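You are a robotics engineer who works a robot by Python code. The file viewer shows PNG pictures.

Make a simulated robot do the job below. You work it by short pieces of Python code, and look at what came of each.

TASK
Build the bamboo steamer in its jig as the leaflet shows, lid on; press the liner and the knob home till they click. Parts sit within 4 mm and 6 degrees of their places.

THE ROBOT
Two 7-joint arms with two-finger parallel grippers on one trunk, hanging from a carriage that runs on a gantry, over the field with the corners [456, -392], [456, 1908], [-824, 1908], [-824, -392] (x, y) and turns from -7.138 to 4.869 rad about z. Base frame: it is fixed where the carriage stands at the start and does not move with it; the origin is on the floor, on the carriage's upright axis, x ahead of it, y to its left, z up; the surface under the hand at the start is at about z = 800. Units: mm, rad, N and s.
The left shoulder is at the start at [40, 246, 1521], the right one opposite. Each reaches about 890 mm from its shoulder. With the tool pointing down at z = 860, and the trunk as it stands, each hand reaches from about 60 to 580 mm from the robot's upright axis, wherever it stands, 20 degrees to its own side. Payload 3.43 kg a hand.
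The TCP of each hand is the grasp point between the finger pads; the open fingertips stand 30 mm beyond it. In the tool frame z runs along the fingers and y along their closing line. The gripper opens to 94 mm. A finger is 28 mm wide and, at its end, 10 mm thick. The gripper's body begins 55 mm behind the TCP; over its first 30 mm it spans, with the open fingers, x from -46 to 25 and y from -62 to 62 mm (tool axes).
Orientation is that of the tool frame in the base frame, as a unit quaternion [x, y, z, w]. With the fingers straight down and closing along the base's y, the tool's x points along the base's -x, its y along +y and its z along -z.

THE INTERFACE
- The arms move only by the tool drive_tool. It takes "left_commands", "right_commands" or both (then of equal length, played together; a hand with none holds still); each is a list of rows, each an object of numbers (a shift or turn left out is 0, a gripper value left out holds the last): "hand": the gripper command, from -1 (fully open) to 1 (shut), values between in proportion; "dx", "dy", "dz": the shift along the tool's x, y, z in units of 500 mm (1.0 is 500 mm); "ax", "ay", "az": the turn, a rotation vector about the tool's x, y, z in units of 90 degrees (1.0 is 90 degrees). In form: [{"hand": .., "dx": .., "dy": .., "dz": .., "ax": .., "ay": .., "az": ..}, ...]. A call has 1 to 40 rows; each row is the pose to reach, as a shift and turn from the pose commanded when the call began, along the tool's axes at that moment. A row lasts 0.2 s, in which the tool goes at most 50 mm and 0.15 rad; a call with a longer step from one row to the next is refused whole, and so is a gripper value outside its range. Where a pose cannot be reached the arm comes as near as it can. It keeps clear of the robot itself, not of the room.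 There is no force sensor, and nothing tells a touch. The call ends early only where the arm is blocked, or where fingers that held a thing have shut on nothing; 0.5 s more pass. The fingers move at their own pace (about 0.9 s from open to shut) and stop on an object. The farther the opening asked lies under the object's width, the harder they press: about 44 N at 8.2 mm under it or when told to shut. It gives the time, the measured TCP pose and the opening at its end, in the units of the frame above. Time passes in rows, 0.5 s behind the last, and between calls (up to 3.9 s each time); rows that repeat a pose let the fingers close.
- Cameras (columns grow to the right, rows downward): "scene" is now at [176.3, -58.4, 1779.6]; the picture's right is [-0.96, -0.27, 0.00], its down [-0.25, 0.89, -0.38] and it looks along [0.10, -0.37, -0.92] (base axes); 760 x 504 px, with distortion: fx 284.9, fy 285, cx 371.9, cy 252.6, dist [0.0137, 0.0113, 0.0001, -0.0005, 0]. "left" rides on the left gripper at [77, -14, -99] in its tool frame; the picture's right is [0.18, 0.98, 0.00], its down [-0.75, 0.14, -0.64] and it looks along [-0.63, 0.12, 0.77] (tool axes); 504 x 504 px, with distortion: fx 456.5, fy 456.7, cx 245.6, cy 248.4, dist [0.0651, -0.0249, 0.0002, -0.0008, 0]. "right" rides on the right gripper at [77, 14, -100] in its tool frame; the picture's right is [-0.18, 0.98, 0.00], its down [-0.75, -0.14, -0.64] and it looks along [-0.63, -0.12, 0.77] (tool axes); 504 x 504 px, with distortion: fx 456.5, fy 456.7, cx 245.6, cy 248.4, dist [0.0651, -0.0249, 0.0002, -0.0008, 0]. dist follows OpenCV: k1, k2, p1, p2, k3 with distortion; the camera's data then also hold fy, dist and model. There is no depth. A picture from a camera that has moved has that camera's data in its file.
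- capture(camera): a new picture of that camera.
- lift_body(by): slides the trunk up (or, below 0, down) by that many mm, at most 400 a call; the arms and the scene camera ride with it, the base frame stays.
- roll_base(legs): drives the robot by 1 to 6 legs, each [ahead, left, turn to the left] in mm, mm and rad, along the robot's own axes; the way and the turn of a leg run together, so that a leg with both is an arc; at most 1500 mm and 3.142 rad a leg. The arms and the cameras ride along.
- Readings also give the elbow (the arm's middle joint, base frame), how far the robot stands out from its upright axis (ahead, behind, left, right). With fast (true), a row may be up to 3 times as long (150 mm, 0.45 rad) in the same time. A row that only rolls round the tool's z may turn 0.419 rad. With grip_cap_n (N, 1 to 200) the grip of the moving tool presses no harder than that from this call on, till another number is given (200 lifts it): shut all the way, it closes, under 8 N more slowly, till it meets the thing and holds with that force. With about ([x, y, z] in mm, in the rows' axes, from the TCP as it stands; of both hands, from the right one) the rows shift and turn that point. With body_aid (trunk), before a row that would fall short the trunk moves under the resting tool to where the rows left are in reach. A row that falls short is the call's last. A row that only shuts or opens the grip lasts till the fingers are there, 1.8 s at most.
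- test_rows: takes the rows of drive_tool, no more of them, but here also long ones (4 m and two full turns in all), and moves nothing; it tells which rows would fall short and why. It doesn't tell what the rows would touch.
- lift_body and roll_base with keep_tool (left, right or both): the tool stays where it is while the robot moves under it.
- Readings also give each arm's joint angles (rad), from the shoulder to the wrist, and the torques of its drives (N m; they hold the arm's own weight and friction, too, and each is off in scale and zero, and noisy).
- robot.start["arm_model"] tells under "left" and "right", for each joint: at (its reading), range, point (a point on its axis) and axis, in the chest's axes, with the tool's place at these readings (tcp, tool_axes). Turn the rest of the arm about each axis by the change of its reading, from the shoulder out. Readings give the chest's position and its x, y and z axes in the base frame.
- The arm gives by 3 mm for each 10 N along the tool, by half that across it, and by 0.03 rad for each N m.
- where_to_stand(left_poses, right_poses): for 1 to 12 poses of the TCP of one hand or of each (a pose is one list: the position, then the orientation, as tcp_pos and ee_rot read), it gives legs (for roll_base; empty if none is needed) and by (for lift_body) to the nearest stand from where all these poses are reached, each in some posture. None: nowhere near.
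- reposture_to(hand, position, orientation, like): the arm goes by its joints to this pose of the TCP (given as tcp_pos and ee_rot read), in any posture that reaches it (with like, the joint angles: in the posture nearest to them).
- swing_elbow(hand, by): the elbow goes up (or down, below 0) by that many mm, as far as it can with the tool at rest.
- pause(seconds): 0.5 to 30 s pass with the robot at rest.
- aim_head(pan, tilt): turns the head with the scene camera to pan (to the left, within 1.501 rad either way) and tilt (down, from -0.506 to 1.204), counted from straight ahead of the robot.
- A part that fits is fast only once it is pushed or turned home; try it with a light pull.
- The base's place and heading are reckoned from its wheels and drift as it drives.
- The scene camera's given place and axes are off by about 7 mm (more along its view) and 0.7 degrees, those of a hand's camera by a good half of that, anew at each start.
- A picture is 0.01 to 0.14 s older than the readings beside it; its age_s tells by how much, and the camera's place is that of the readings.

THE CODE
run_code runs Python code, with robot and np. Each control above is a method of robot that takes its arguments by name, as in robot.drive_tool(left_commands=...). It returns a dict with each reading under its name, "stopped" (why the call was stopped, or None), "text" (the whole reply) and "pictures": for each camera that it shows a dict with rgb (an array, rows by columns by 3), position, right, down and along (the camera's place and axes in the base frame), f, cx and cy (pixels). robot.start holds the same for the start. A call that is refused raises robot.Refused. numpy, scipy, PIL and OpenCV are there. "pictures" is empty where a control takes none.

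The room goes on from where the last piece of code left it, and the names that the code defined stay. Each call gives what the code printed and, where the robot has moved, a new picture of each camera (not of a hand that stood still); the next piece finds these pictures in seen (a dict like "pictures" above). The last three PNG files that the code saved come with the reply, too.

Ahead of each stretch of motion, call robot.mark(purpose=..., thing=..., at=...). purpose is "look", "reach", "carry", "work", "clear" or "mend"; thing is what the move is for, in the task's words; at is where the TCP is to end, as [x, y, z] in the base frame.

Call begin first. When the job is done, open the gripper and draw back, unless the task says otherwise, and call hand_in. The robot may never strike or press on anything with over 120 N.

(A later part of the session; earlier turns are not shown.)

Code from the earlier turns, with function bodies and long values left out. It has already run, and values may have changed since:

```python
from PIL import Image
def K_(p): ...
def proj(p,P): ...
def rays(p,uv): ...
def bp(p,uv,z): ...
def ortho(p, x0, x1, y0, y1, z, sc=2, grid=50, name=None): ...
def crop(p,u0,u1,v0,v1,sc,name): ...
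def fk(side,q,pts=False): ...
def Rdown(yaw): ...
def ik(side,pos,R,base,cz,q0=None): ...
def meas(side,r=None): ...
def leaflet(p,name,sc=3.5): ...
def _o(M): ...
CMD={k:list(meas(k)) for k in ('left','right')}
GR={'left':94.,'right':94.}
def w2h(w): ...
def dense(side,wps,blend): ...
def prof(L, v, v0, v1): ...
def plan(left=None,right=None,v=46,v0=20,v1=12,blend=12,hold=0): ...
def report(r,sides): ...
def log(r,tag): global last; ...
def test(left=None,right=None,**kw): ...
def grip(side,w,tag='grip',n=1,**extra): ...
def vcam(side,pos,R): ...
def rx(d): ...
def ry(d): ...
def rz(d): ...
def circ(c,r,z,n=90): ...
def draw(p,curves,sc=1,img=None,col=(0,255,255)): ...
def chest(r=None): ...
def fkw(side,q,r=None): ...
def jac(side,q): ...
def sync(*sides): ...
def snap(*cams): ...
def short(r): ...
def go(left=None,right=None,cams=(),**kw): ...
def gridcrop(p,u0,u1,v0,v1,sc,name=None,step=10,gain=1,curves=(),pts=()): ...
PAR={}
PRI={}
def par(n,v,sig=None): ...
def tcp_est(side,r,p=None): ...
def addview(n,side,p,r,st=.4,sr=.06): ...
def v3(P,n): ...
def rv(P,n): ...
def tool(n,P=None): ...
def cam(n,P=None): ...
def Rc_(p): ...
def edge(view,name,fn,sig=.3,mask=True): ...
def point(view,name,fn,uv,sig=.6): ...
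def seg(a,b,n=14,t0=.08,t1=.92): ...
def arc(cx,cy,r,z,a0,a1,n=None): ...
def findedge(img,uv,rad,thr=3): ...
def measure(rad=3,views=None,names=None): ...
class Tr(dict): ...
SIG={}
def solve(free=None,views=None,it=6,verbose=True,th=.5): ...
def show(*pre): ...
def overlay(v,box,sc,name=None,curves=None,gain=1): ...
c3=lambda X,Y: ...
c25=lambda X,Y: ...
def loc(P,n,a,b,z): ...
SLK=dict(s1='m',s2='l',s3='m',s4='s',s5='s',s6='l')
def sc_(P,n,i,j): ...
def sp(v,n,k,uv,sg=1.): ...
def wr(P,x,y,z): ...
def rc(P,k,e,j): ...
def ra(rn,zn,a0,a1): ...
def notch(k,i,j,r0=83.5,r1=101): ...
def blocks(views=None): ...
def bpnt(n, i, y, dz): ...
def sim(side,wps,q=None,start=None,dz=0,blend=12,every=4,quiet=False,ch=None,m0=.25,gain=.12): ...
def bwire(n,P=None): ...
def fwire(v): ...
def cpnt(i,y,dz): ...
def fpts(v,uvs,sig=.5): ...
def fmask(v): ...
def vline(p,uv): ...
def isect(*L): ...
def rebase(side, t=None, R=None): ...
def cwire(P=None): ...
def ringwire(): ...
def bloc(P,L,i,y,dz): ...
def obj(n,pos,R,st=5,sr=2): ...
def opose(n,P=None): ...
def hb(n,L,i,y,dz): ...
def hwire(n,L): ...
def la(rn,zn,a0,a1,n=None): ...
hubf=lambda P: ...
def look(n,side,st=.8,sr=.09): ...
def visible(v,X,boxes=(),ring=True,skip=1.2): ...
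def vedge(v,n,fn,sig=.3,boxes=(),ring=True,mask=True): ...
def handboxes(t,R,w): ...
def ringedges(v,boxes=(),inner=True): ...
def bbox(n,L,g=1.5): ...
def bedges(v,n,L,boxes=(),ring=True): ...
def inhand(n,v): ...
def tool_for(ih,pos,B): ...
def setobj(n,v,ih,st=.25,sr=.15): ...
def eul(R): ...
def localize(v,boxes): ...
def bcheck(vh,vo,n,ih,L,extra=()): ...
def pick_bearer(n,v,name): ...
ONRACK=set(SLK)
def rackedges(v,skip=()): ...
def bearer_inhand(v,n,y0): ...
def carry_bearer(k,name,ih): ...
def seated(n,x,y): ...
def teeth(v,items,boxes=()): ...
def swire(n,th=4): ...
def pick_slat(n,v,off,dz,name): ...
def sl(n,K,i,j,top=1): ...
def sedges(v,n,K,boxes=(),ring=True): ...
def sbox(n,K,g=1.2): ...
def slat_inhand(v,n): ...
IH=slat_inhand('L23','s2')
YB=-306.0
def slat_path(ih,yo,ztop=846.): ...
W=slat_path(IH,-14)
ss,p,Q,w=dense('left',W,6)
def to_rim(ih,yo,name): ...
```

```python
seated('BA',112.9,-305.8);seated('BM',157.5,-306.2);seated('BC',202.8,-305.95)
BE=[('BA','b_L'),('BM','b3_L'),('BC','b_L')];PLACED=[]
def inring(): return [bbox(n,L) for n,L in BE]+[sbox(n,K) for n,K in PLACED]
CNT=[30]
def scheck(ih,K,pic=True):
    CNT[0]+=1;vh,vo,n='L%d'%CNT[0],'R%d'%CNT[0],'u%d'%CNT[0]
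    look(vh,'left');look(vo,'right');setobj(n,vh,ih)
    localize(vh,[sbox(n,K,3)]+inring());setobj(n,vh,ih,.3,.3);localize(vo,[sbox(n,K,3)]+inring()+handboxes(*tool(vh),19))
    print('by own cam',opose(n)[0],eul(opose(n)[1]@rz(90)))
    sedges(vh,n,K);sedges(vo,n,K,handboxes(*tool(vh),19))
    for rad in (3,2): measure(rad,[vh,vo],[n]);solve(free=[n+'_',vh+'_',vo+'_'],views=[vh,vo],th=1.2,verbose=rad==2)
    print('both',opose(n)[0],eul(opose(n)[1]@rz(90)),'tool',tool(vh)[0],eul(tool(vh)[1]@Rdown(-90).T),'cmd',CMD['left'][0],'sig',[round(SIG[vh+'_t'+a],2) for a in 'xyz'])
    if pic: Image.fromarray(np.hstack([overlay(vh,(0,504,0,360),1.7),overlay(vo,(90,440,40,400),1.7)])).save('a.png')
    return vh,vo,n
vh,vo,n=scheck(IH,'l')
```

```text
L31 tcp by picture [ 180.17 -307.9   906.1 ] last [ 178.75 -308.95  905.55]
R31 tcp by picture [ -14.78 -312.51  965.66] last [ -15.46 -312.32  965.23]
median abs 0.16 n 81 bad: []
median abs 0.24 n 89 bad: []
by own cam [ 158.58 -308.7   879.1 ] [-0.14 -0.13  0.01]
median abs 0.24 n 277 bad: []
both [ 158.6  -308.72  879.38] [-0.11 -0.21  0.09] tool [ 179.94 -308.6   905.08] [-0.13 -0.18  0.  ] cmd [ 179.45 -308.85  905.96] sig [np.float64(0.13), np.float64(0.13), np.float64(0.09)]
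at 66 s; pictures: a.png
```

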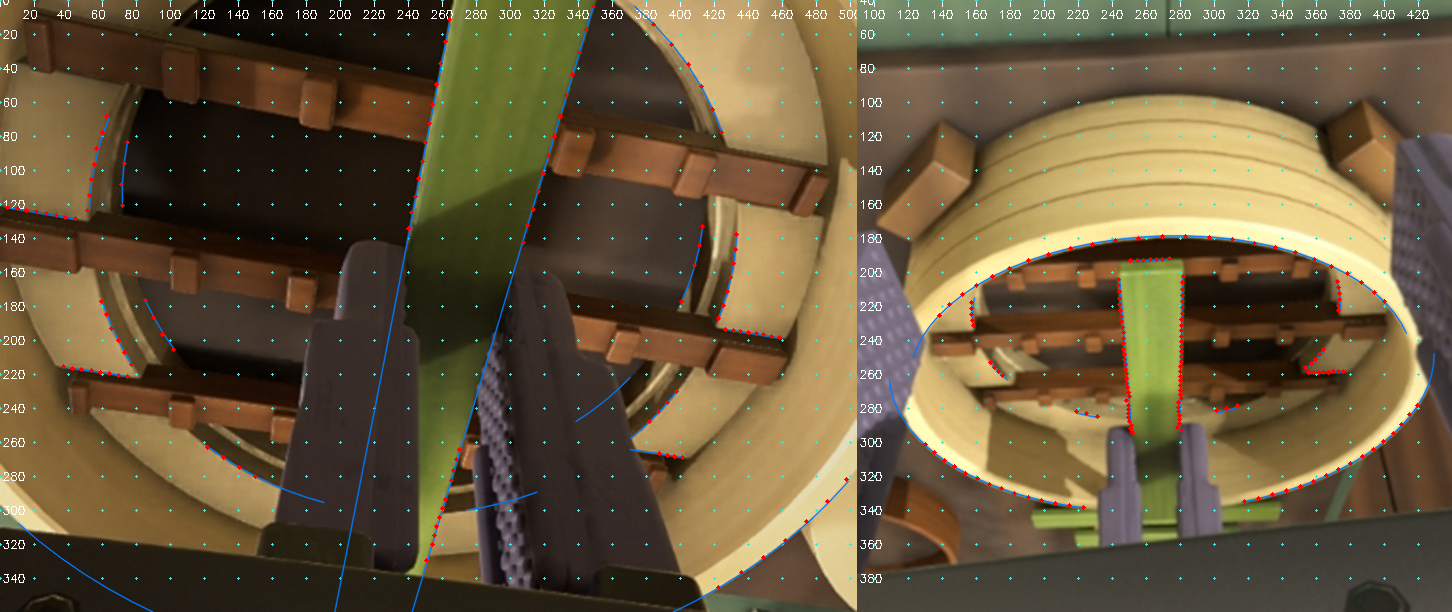

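```python
teeth(vh,[('A',113,'b_L'),('M',157.7,'b3_L'),('C',203,'b_L')],[sbox(n,'l',2)])
def over_slot(vh,ih,y,name,ztop=845.2,x=None):
    rebase('left',*tool(vh));p0=CMD['left'][0];pe,R_=tool_for(ih,[x or PAR['rg_x'],y,ztop],rz(-90))
    go(left=[([pe[0],p0[1],p0[2]-5],R_),([pe[0],p0[1],pe[2]+9],),(pe,)],blend=3,v=14,v0=8,v1=4,tag=name+' over slot')
over_slot(vh,IH,YB-14,'s2')
```

```text
L31 A [ 113.49 -305.51  822.75] yaw -0.27 sy 0.09
L31 M [ 157.95 -306.42  822.75] yaw -0.13 sy 0.09
L31 C [ 203.68 -305.85  822.75] yaw 0.07 sy 0.07
left tcp [ 177.7 -319.1  871.5] err [-1.8  0.8  0.3] rot err deg [0.11 0.07 0.01] w 18.8 
   q [0.307, 0.435, -0.972, 1.386, -0.981, -0.958, 0.291] tau [9.46, 1.22, 3.8, 5.14, -0.29, -0.1, 0.04] elbow [415.0, -144.0, 1224.3]
t 67.3 chest [50.8, 16.6, 1520.6] stopped None
LOG 34 s2 over slot []
at 67 s; pictures: scene, left
```

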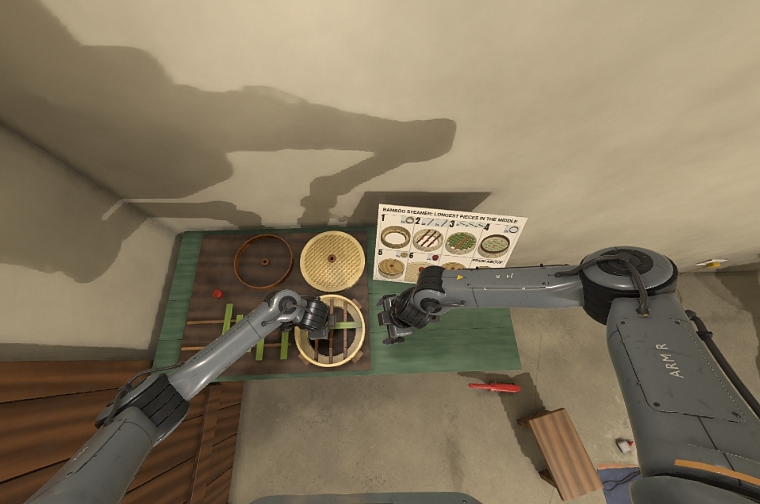

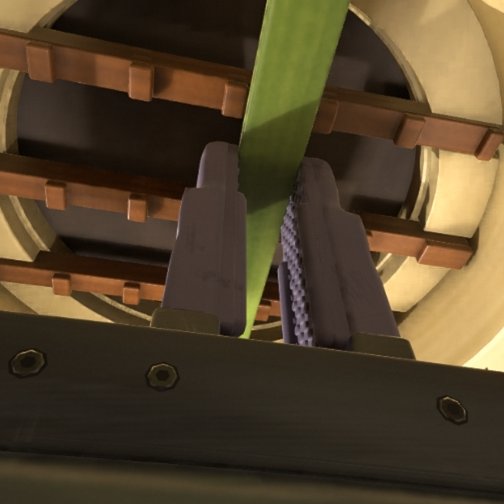

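```python
vh,vo,n=scheck(IH,'l');teeth(vh,[('A',113,'b_L'),('M',157.7,'b3_L'),('C',203,'b_L')],[sbox(n,'l',2)])
```

```text
L32 tcp by picture [ 177.63 -319.14  870.76] last [ 177.12 -319.67  871.97]
R32 tcp by picture [ -14.67 -312.4   965.67] last [ -15.35 -312.19  965.21]
median abs 0.11 n 46 bad: []
median abs 0.24 n 79 bad: []
by own cam [ 156.39 -319.25  845.66] [ 0.    0.21 -0.03]
median abs 0.25 n 213 bad: []
both [ 156.39 -319.31  845.87] [0.01 0.07 0.08] tool [ 177.89 -319.22  871.52] [ 0.01  0.15 -0.04] cmd [ 179.45 -319.94  871.16] sig [np.float64(0.11), np.float64(0.12), np.float64(0.08)]
L32 A [ 113.4  -305.51  822.75] yaw -0.56 sy 0.09
L32 M [ 158.17 -306.51  822.75] yaw -0.07 sy 0.08
L32 C [ 203.7  -305.97  822.75] yaw -0.05 sy 0.06
at 67 s; pictures: a.png
```

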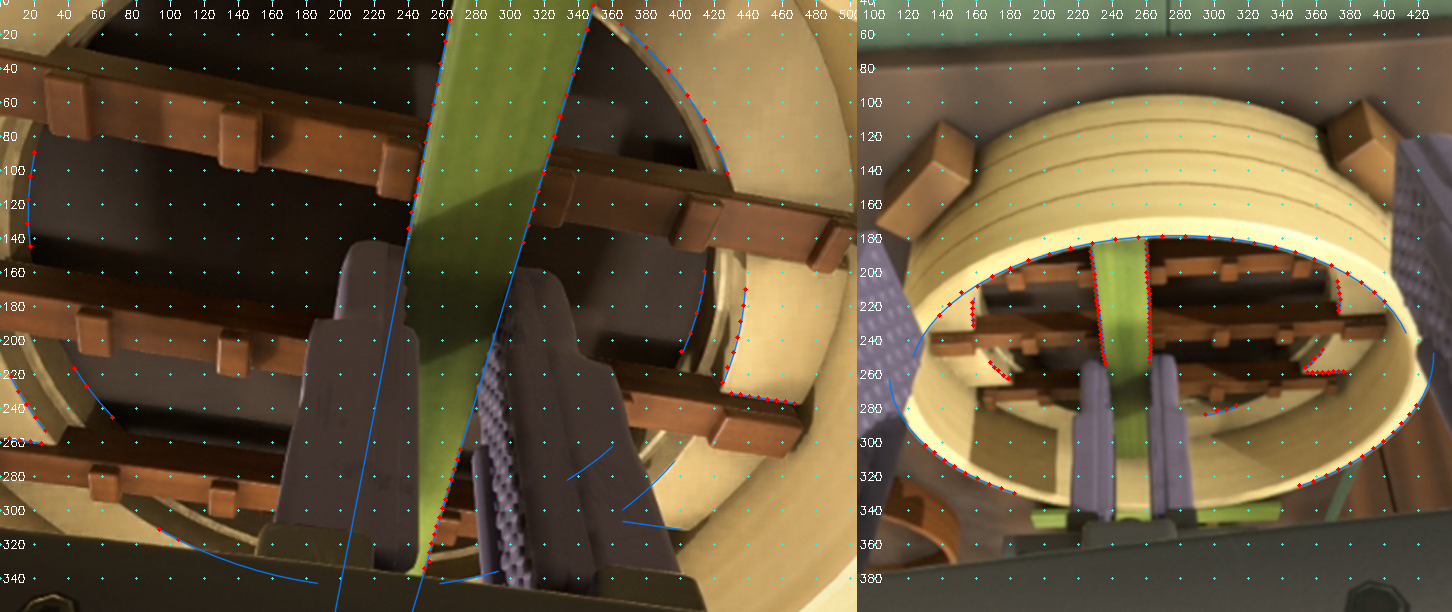

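```python
def slat_wp(ih,x,y,z,roll=0): return tool_for(ih,[x,y,z],rx(roll)@rz(-90))
rebase('left',*tool(vh));X=PAR['rg_x']
go(left=[slat_wp(IH,X,-318.8,845,6),slat_wp(IH,X,-318.6,844,12),slat_wp(IH,X,-318.6,842.3,12)],blend=0,v=25,v0=20,v1=4,tag='s2 edge in')
```

```text
left tcp [ 178.6 -323.6  866.8] err [-0.9  0.3 -0.9] rot err deg [ 0.17 -0.16 -0.  ] w 18.8 
   q [0.398, 0.3, -0.871, 1.11, -1.269, -0.899, 0.346] tau [11.39, 0.07, 3.44, 4.3, -0.74, -0.02, -0.06] elbow [371.1, -177.4, 1223.1]
t 68.9 chest [50.8, 16.6, 1520.6] stopped None
LOG 35 s2 edge in []
at 69 s; pictures: scene, left
```

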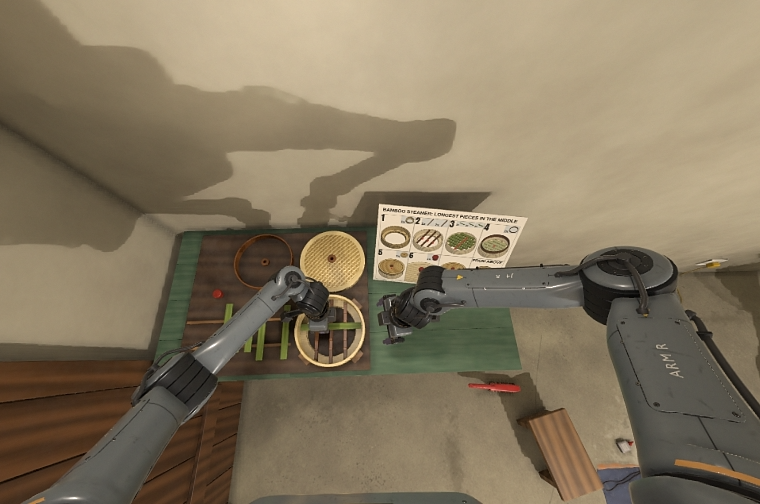

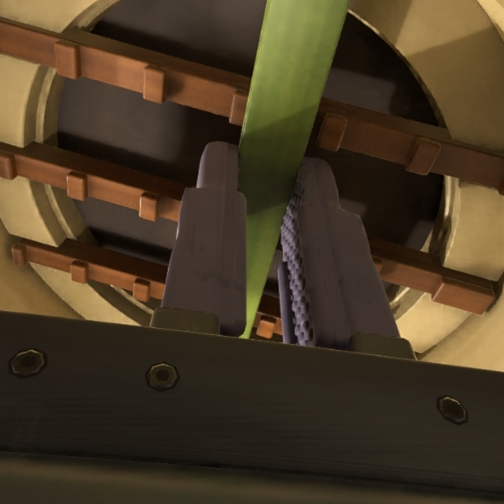

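```python
vh,vo,n=scheck(IH,'l');teeth(vh,[('A',113,'b_L'),('M',157.7,'b3_L'),('C',203,'b_L')],[sbox(n,'l',2)]);print('low edge',sl(n,'l',1,0,0)(PAR),'high edge',sl(n,'l',-1,0,0)(PAR))
```

```text
L33 tcp by picture [ 179.81 -323.27  868.11] last [ 178.44 -324.06  867.75]
R33 tcp by picture [ -14.67 -312.4   965.67] last [ -15.33 -312.19  965.21]
median abs 0.12 n 66 bad: []
median abs 0.28 n 76 bad: [('R33', 'rl2#0', 1.3)]
by own cam [ 158.32 -318.05  842.28] [12.15 -0.25  0.01]
median abs 0.24 n 225 bad: [('R33', 'rl2#0', 1.4)]
both [ 158.32 -318.13  842.49] [12.16 -0.36  0.08] tool [ 179.62 -323.47  867.76] [12.16 -0.31  0.01] cmd [ 179.45 -323.94  867.71] sig [np.float64(0.08), np.float64(0.1), np.float64(0.08)]
L33 A [ 113.32 -305.75  822.75] yaw -0.50 sy 0.09
L33 M [ 158.1  -306.66  822.75] yaw -0.10 sy 0.08
L33 C [ 203.67 -306.14  822.75] yaw 0.02 sy 0.05
low edge [ 158.36 -326.95  836.56] high edge [ 158.32 -307.65  840.72]
at 69 s; pictures: a.png
```

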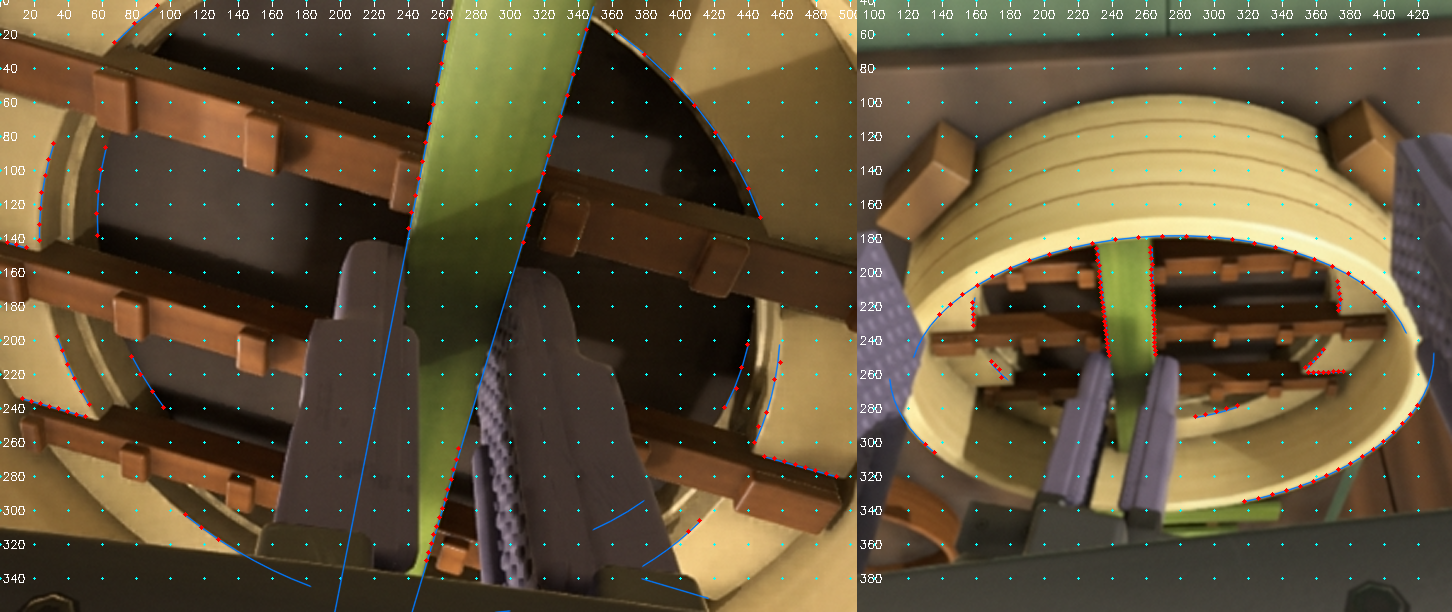

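```python
rebase('left',*tool(vh))
go(left=[slat_wp(IH,X,-321.8,842,12),slat_wp(IH,X,-321.6,840.7,6),slat_wp(IH,X,-321.3,839.2,0)],blend=0,v=22,v0=4,v1=12,tag='s2 seated')
```

```text
left tcp [ 180.2 -322.3  863.9] err [ 0.7 -1.1 -1.3] rot err deg [-0.11 -0.04  0.01] w 18.8 
   q [0.311, 0.433, -0.986, 1.361, -0.944, -0.949, 0.262] tau [8.95, 1.82, 3.4, 4.27, -0.61, -0.17, 0.02] elbow [415.3, -146.8, 1223.8]
t 70.5 chest [50.8, 16.6, 1520.6] stopped None
LOG 36 s2 seated []
at 70 s; pictures: scene, left
```

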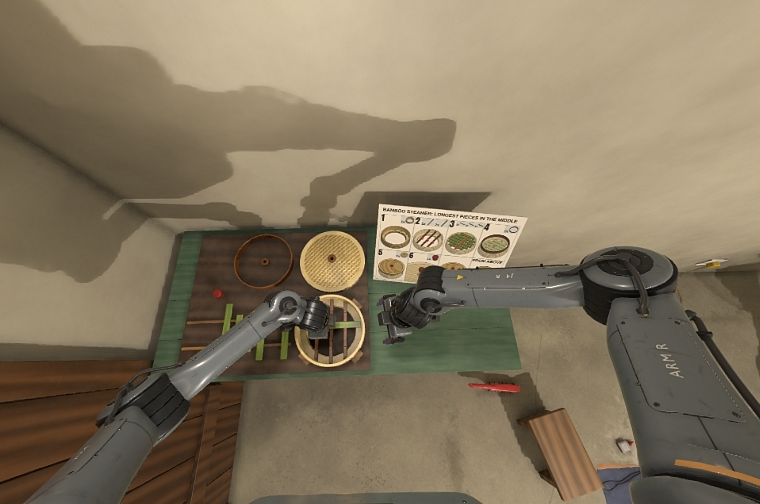

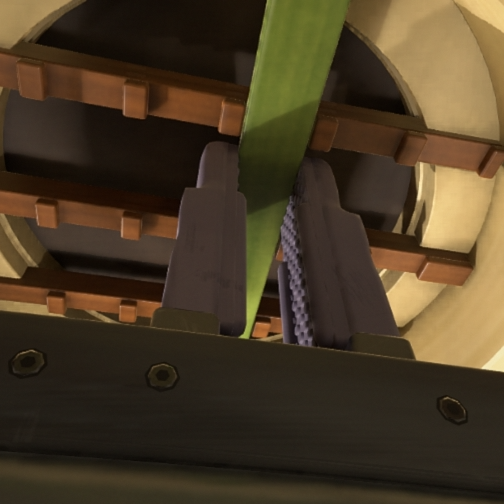

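```python
vh,vo,n=scheck(IH,'l');BT=[('A',113,'b_L'),('M',157.7,'b3_L'),('C',203,'b_L')];teeth(vh,BT,[sbox(n,'l',2)]);teeth(vo,BT,[sbox(n,'l',2)]+handboxes(*tool(vh),19))
```

```text
L34 tcp by picture [ 179.59 -320.44  865.31] last [ 179.64 -322.27  864.57]
R34 tcp by picture [ -14.75 -312.4   965.6 ] last [ -15.12 -312.14  965.3 ]
median abs 0.11 n 39 bad: []
median abs 0.24 n 76 bad: []
by own cam [ 159.08 -321.46  838.71] [-0.32 -0.03  0.04]
median abs 0.25 n 198 bad: []
both [ 159.08 -321.51  838.83] [-0.3  -0.16  0.11] tool [ 180.48 -321.26  864.68] [-0.31 -0.1   0.03] cmd [ 179.45 -321.24  865.16] sig [np.float64(0.08), np.float64(0.09), np.float64(0.08)]
L34 A [ 113.29 -307.96  822.75] yaw -0.56 sy 0.09
L34 M [ 158.08 -307.96  822.75] yaw -0.12 sy 0.08
L34 C [ 203.76 -307.9   822.75] yaw -0.05 sy 0.06
R34 A [ 112.68 -307.88  822.75] yaw 0.15 sy 0.12
R34 M [ 157.07 -307.85  822.75] yaw 0.09 sy 0.12
R34 C [ 202.17 -307.59  822.75] yaw 0.08 sy 0.16
at 70 s; pictures: a.png
```

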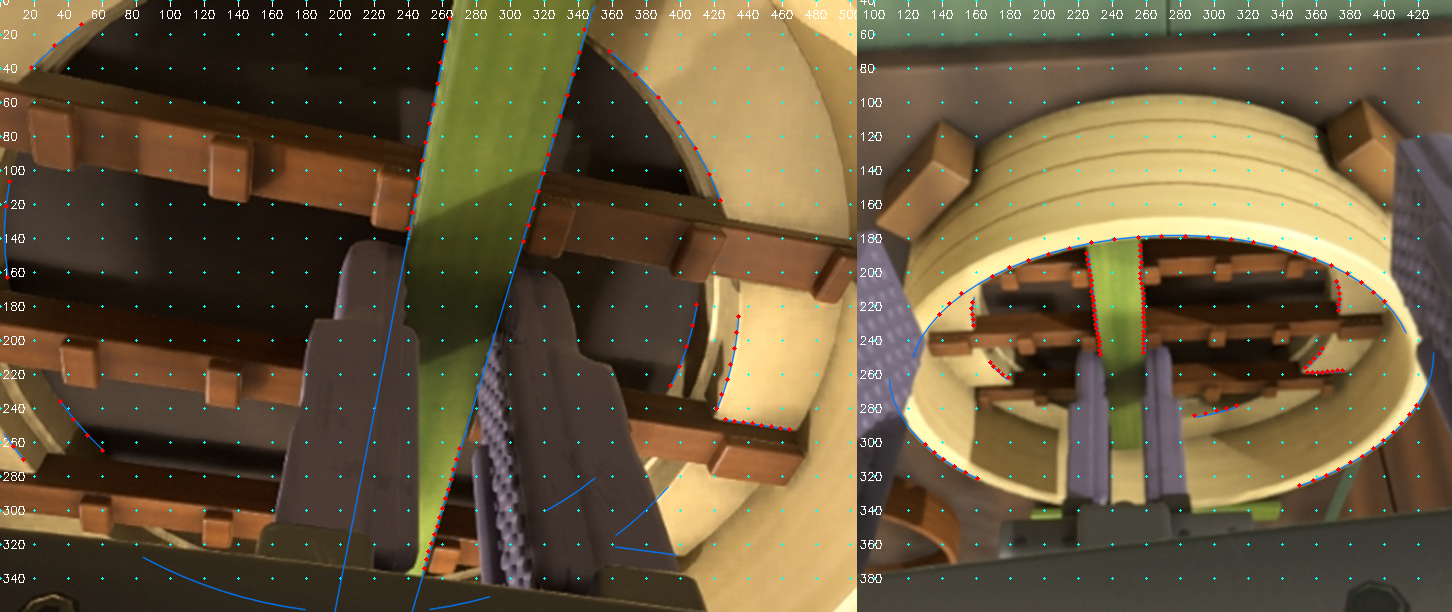

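```python
rebase('left',*tool(vh));p0,R0c=CMD['left']
go(left=[(p0+[-.8,1.2,.3],)],blend=0,tag='centre grid')
```

```text
left tcp [ 178.9 -321.6  864.9] err [-0.8 -1.5 -0.1] rot err deg [ 0.2  -0.02 -0.03] w 18.8 
   q [0.309, 0.433, -0.986, 1.363, -0.946, -0.951, 0.264] tau [9.42, 0.71, 3.41, 4.91, -0.51, -0.05, -0.03] elbow [413.8, -144.6, 1221.8]
t 70.9 chest [50.8, 16.6, 1520.6] stopped None
LOG 37 centre grid []
at 71 s; pictures: scene
```

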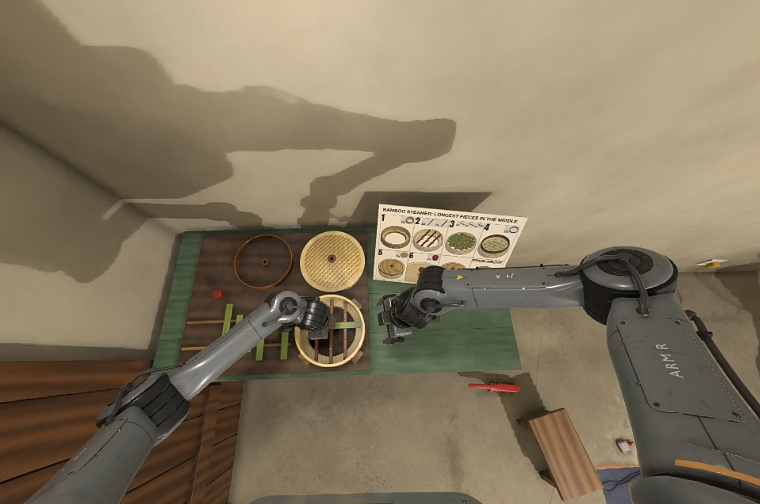

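```python
vh,vo,n=scheck(IH,'l',False);teeth(vh,BT,[sbox(n,'l',2)]);teeth(vo,BT,[sbox(n,'l',2)]+handboxes(*tool(vh),19))
```

```text
L35 tcp by picture [ 179.72 -320.13  865.89] last [ 178.91 -321.22  865.05]
R35 tcp by picture [ -14.78 -312.51  965.56] last [ -15.41 -312.27  965.18]
median abs 0.09 n 43 bad: []
median abs 0.25 n 77 bad: []
by own cam [ 158.43 -320.52  838.68] [-0.2  -0.15  0.02]
median abs 0.22 n 202 bad: []
both [ 158.43 -320.56  838.81] [-0.18 -0.28  0.08] tool [ 179.78 -320.37  864.69] [-0.19 -0.21  0.02] cmd [ 179.68 -320.06  864.98] sig [np.float64(0.08), np.float64(0.09), np.float64(0.08)]
L35 A [ 113.18 -307.24  822.75] yaw -0.48 sy 0.09
L35 M [ 157.84 -307.25  822.75] yaw -0.13 sy 0.09
L35 C [ 203.57 -307.23  822.75] yaw -0.01 sy 0.06
R35 A [ 112.47 -307.27  822.75] yaw 0.20 sy 0.11
R35 M [ 156.81 -306.96  822.75] yaw 0.21 sy 0.12
R35 C [ 201.88 -306.97  822.75] yaw 0.02 sy 0.14
at 71 s; pictures: none, as the robot has not moved
```

```python
def leave_to(vh,nxt,off,name_old,name_new,w=28):
    robot.mark(purpose='clear',thing=name_old,at=(CMD['left'][0]+[0,0,55]).tolist())
    grip('left',w,tag='release '+name_old);rebase('left',*tool(vh));p0=CMD['left'][0]
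    g=np.array([PAR[nxt+'_x'],PAR[nxt+'_y']+off,863])
    W=[([p0[0],p0[1],918],),([p0[0]+12,p0[1],924],Rdown(-84),28),([g[0]-25,g[1],922 if g[0]<400 else 905],Rdown(-3)),(g+[0,0,25],Rdown(0)),(g,)]
    sim('left',W,quiet=True,blend=7)
    robot.mark(purpose='reach',thing=name_new,at=[g[0],g[1],851.5])
    go(left=W,blend=7,v0=14,v1=8,tag='hover '+nxt)
PLACED.append((n,'l'));YB=-307.2
for b_,x in (('BA',112.9),('BM',157.5),('BC',202.9)): seated(b_,x,YB)
leave_to(vh,'s6',21,'the first long slat','the second long slat')
```

```text
left tcp [ 178.8 -321.5  864.8] err [-0.9 -1.4 -0.2] rot err deg [ 0.2  -0.02 -0.03] w 27.6 
   q [0.309, 0.433, -0.986, 1.363, -0.946, -0.951, 0.264] tau [10.16, 1.19, 3.73, 4.25, -0.42, -0.1, -0.05] elbow [413.8, -144.6, 1221.8]
t 71.7 chest [50.7, 16.6, 1520.6] stopped None
LOG 38 release the first long slat []
  worst margin 0.20 j5 err 0.0 smin 0.081 [-0.13  0.77 -0.27  1.32 -0.92 -0.66  1.17] elbow [ 526.  -32. 1270.]
left tcp [ 496.6 -290.7  862.7] err [ 0.6 -1.6 -0.3] rot err deg [0.08 0.24 0.  ] w 27.6 
   q [-0.129, 0.761, -0.257, 1.312, -0.932, -0.663, 1.166] tau [4.7, 13.25, 5.04, 2.95, -0.4, -0.03, -0.06] elbow [521.0, -37.0, 1270.8]
t 75.6 chest [50.7, 16.6, 1520.6] stopped None
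LOG 39 hover s6 []
at 76 s; pictures: scene, left
```

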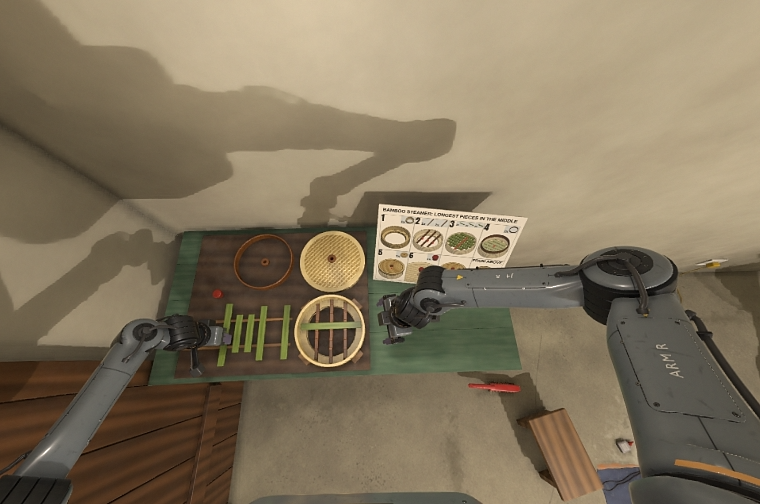

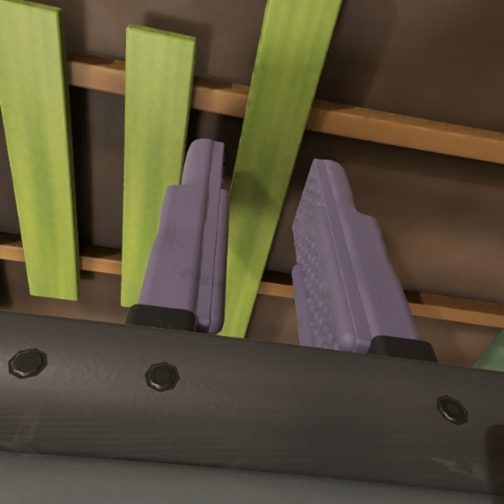

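```python
def hover_check(nxt):
    CNT[0]+=1;vh,vo='L%d'%CNT[0],'R%d'%CNT[0]
    look(vh,'left');rackedges(vh);print('tool',tool(vh)[0],eul(tool(vh)[1]@Rdown(0).T),'slat',PAR[nxt+'_x'],PAR[nxt+'_y'])
    look(vo,'right');localize(vo,inring());teeth(vo,BT,[sbox(a,K,0) for a,K in PLACED])
    Image.fromarray(np.hstack([overlay(vh,(0,504,0,360),1.5,curves=sum([swire(a) for a in ONRACK],[])),gridcrop(cam(vo),120,420,150,330,3,step=50)])).save('a.png');return vh,vo
vh,vo=hover_check('s6')
```

```text
L36 tcp by picture [ 495.43 -291.06  864.98] last [ 495.54 -290.6   863.17]
median abs 0.14 n 93 bad: []
L36_tx=-0.37(0.07)  L36_rx=-0.01(0.07)  L36_ty=0.57(0.09)  L36_ry=-0.05(0.06)  L36_tz=-1.15(0.14)  L36_rz=-0.06(0.04)
tool [ 495.06 -290.49  863.82] [ 0.12  0.13 -0.03] slat 496.04804161162605 -310.10348496076256
R36 tcp by picture [ -14.78 -312.51  965.66] last [ -15.46 -312.27  965.23]
median abs 0.31 n 114 bad: []
R36 A [ 112.36 -307.21  822.75] yaw 0.19 sy 0.11
R36 M [ 156.92 -306.95  822.75] yaw 0.13 sy 0.11
R36 C [ 202.11 -307.13  822.75] yaw 0.13 sy 0.13
at 76 s; pictures: a.png
```

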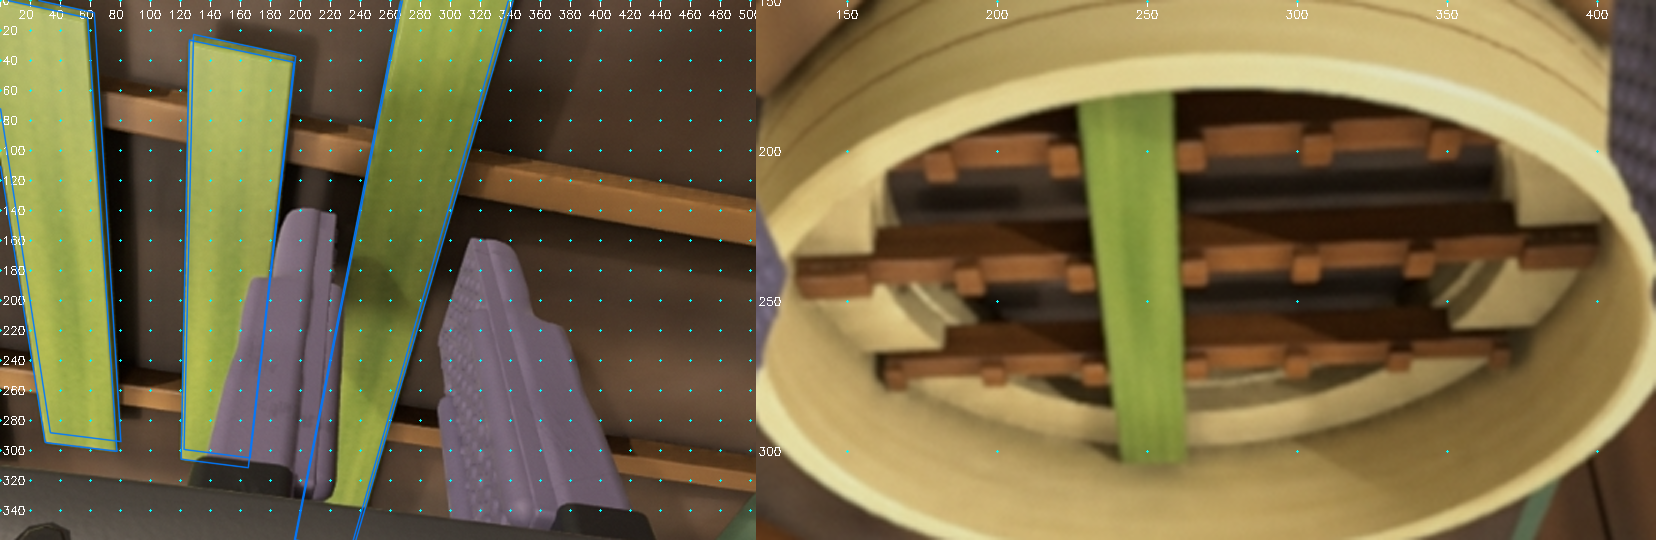

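```python
def pick_slat(n,v,off,dz,name):
    rebase('left',*tool(v));p_=np.array([PAR[n+'_x'],PAR[n+'_y']+off,PAR['sl_z']+30-dz])
    robot.mark(purpose='reach',thing=name,at=p_.tolist())
    go(left=[([p_[0],p_[1],p_[2]+6],Rdown(0)),(p_,)],blend=0,v=7,v0=7,v1=3.5,tag='at '+name)
pick_slat('s6',vh,21,2.4,'the second long slat')
```

```text
left tcp [ 494.8 -288.8  850.7] err [-1.2  0.3 -0.7] rot err deg [0.08 0.24 0.  ] w 27.6 
   q [-0.115, 0.744, -0.278, 1.264, -0.892, -0.649, 1.122] tau [5.46, 12.12, 5.09, 2.48, -0.44, -0.07, 0.0] elbow [518.9, -34.9, 1267.1]
t 76.5 chest [50.8, 16.6, 1520.6] stopped None
LOG 40 at the second long slat []
at 77 s; pictures: scene, left
```

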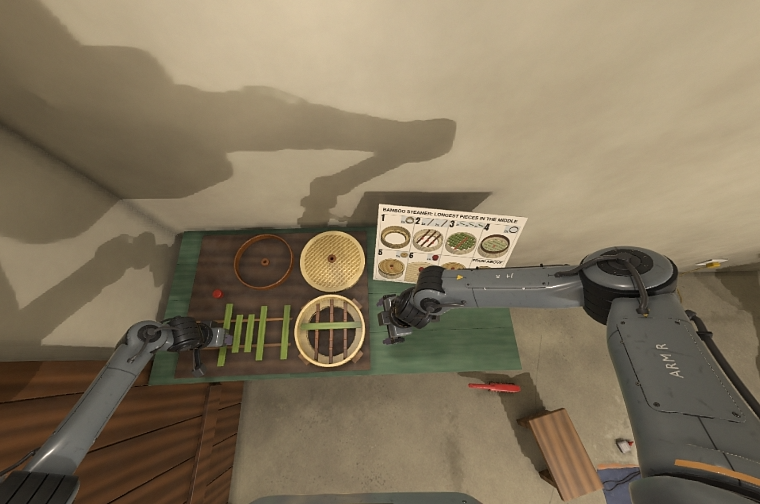

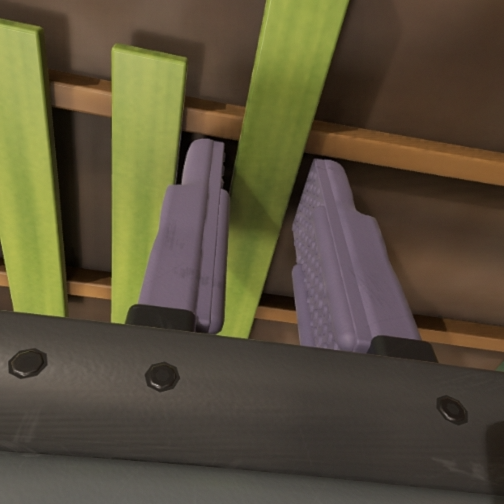

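```python
def depth_and_grip(n):
    CNT[0]+=1;v='L%d'%CNT[0];look(v,'left');rackedges(v);t,R=tool(v);d=PAR['sl_z']+30-t[2];print('depth',d,'lateral',t[0]-PAR[n+'_x'])
    if 1.95<=d<=2.95: grip('left',0,tag='grip '+n)
    else:
        dz=float(2.4-d);r=robot.drive_tool(left_commands=[{'hand':1.0,'dz':dz/500}]*3);CMD['left'][0]=CMD['left'][0]-[0,0,dz];GR['left']=0;report(r,['left']);log(r,'grip '+n)
depth_and_grip('s6')
```

```text
L37 tcp by picture [ 496.4  -289.57  850.85] last [ 494.79 -288.99  850.69]
median abs 0.12 n 65 bad: []
L37_tx=-0.17(0.06)  L37_rx=-0.04(0.07)  L37_ty=0.87(0.09)  L37_ry=-0.05(0.06)  L37_tz=-0.31(0.14)  L37_rz=-0.01(0.04)
depth 3.240310350435152 lateral 0.17955218461599998
left tcp [ 495.5 -288.6  850.5] err [-0.5  0.5 -1.7] rot err deg [0.08 0.24 0.  ] w 18.7 
   q [-0.115, 0.745, -0.276, 1.267, -0.895, -0.651, 1.126] tau [5.45, 12.75, 5.01, 2.77, -0.48, -0.06, -0.06] elbow [518.9, -34.9, 1267.1]
t 77.7 chest [50.7, 16.6, 1520.6] stopped None
LOG 41 grip s6 []
at 78 s; pictures: scene, left
```

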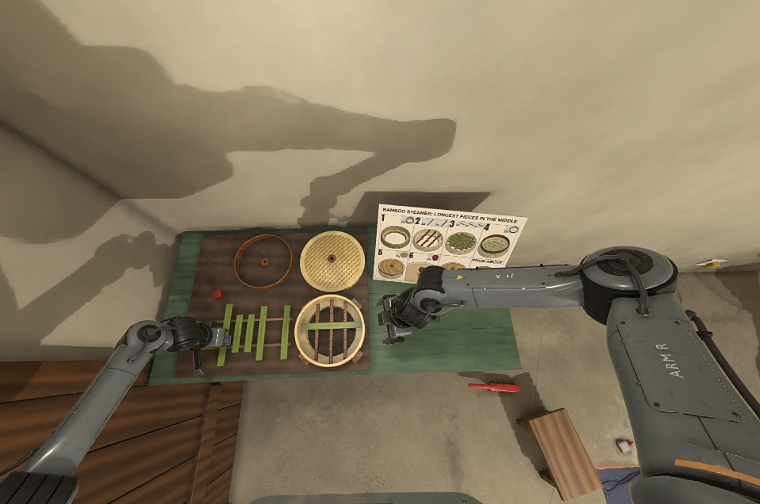

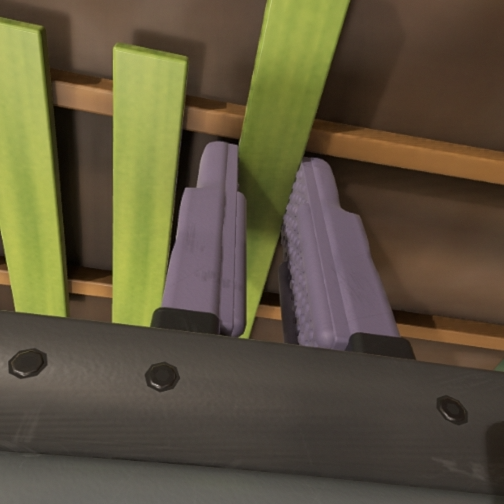

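```python
def to_rim(ih,yo,name,dy=2,z=880):
    p0=CMD['left'][0];pe,R_=tool_for(ih,[PAR['rg_x'],PAR['rg_y']+np.sign(yo)*dy,z],rz(-90));X,Y,Z=pe
    W=[(p0+[0,0,40],),([p0[0]-(6 if p0[0]<400 else 45),p0[1],926],Rdown(-4)),([X+3,Y,924],R_),(pe,)]
    sim('left',W,quiet=True,blend=6)
    robot.mark(purpose='carry',thing=name,at=[X,YB+yo,868])
    go(left=W,blend=6,v0=12,v1=10,tag=name+' at rim')
CNT[0]+=1;v='L%d'%CNT[0];IH=slat_inhand(v,'s6');rebase('left',*tool(v));assert 26<IH[0][2]<28.5
to_rim(IH,14,'the second long slat')
```

```text
L38 tcp by picture [ 496.5  -290.02  852.14] last [ 495.21 -289.23  851.16]
median abs 0.11 n 49 bad: []
L38_tx=-0.31(0.10)  L38_rx=0.00(0.08)  L38_ty=1.35(0.13)  L38_ry=-0.07(0.06)  L38_tz=-0.66(0.24)  L38_rz=0.04(0.05)
in hand [-21.46   0.19  27.16] [-0.01 -0.23  0.06] slat [ 496.24 -310.1   824.29]
  worst margin 0.20 j5 err 0.0 smin 0.078 [ 0.27  0.46 -0.9   1.53 -1.17 -1.02  0.45] elbow [ 423. -134. 1223.]
left tcp [ 178.6 -306.3  906.7] err [-0.9 -1.4 -0.5] rot err deg [-0.12 -0.22  0.06] w 18.7 
   q [0.264, 0.452, -0.888, 1.527, -1.173, -1.038, 0.442] tau [8.71, 0.22, 3.91, 4.57, -0.46, -0.13, -0.07] elbow [420.9, -135.7, 1219.3]
t 81.5 chest [50.8, 16.6, 1520.6] stopped None
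LOG 42 the second long slat at rim []
at 82 s; pictures: scene, left, b.png
```

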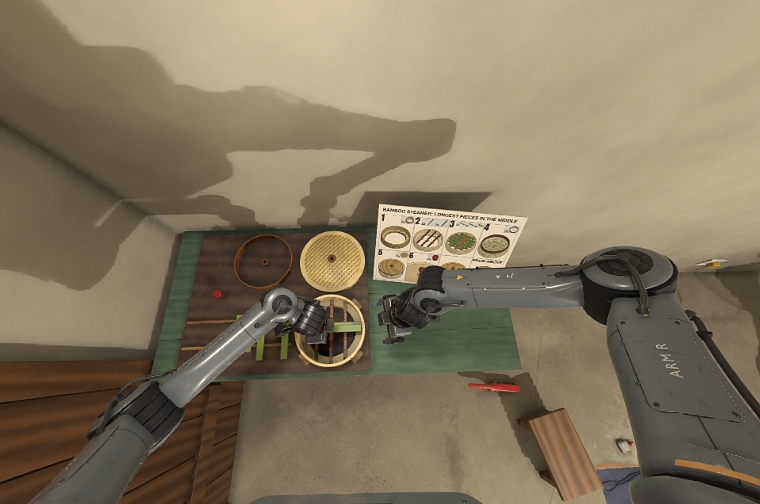

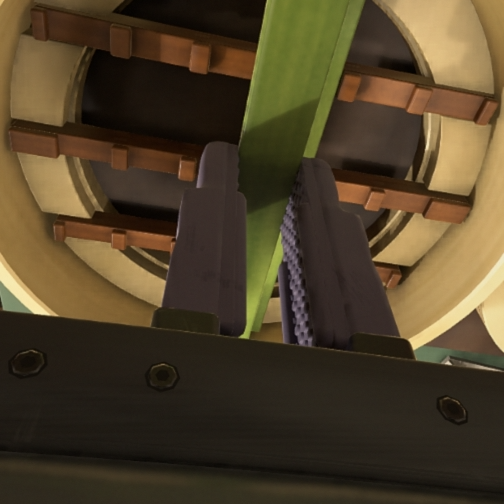

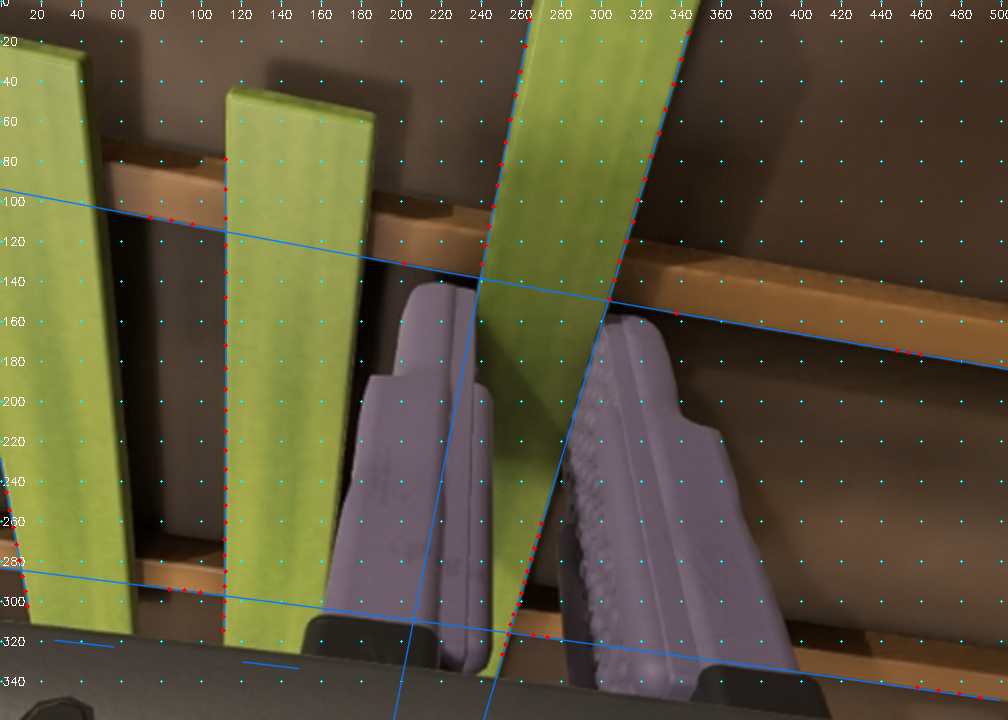

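```python
vh,vo,n=scheck(IH,'l')
```

```text
L39 tcp by picture [ 178.44 -306.24  907.5 ] last [ 177.95 -306.43  907.32]
R39 tcp by picture [ -14.67 -312.51  965.67] last [ -15.28 -312.27  965.23]
median abs 0.22 n 85 bad: []
median abs 0.21 n 100 bad: []
by own cam [ 157.55 -305.8   880.22] [-0.12 -0.19  0.  ]
median abs 0.21 n 294 bad: []
both [ 157.67 -305.64  880.58] [-0.11 -0.11 -0.05] tool [ 178.92 -305.68  907.43] [ 0.11 -0.19 -0.06] cmd [ 179.51 -304.86  907.17] sig [np.float64(0.13), np.float64(0.14), np.float64(0.09)]
at 82 s; pictures: a.png
```

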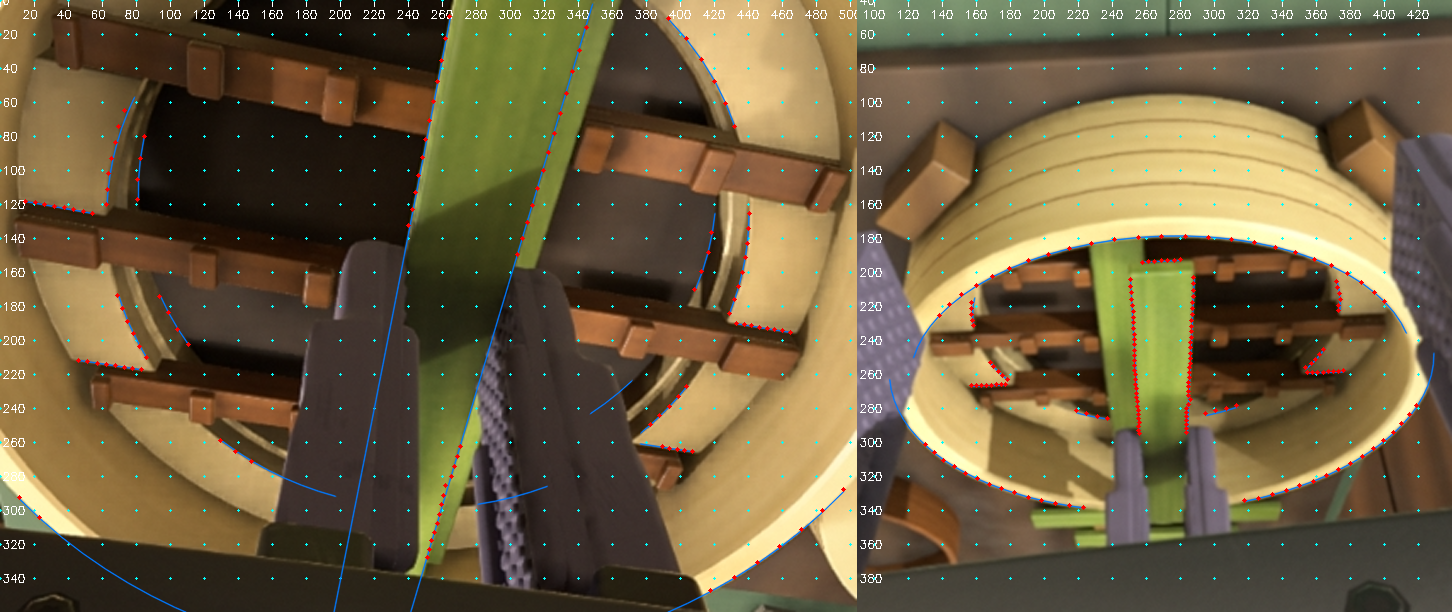

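```python
over_slot(vh,IH,YB+14-.5,'s6',844.5,PAR['rg_x']+.3)
```

```text
left tcp [ 178.6 -292.6  870. ] err [-1.2  1.  -1.7] rot err deg [-0.12 -0.22  0.06] w 18.7 
   q [0.253, 0.464, -0.979, 1.456, -0.96, -0.99, 0.304] tau [8.99, 0.74, 3.44, 4.52, -0.45, -0.09, -0.03] elbow [421.4, -129.7, 1218.9]
t 83.0 chest [50.8, 16.6, 1520.6] stopped None
LOG 43 s6 over slot []
at 83 s; pictures: scene, left
```

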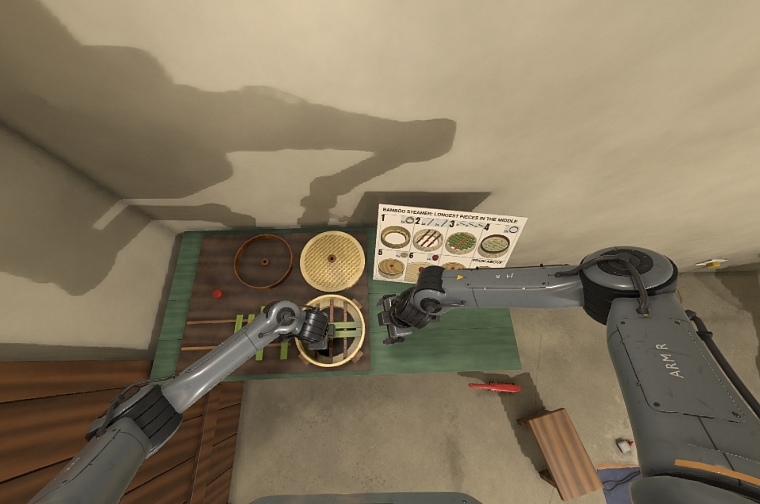

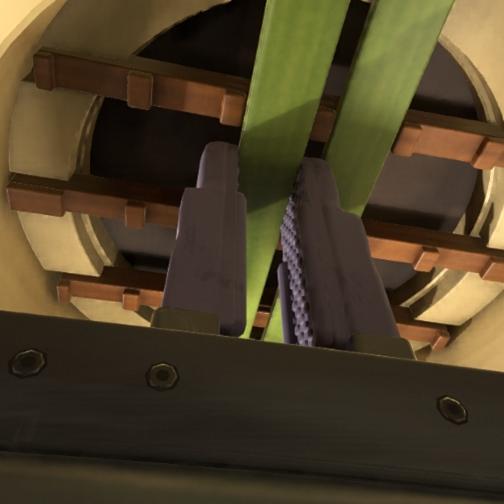

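```python
vh,vo,n=scheck(IH,'l');teeth(vh,BT,[sbox(n,'l',2)]+[sbox(a,K,0) for a,K in PLACED])
```

```text
L40 tcp by picture [ 179.31 -293.19  871.73] last [ 178.43 -293.09  870.69]
R40 tcp by picture [ -14.66 -312.4   965.68] last [ -15.25 -312.03  965.24]
median abs 0.16 n 68 bad: [('L40', 'rl0#0', 0.9)]
median abs 0.21 n 84 bad: []
by own cam [ 158.6  -292.86  843.39] [-0.16 -0.17  0.09]
median abs 0.23 n 235 bad: []
both [ 158.6  -292.85  843.73] [-0.15 -0.24  0.16] tool [ 179.98 -292.69  870.59] [ 0.07 -0.17  0.03] cmd [ 179.81 -293.65  871.67] sig [np.float64(0.09), np.float64(0.1), np.float64(0.09)]
L40 A [ 113.13 -307.21  822.75] yaw -0.22 sy 0.10
L40 M [ 157.93 -306.99  822.75] yaw 0.10 sy 0.08
L40 C [ 203.63 -306.93  822.75] yaw -0.00 sy 0.06
at 83 s; pictures: a.png
```

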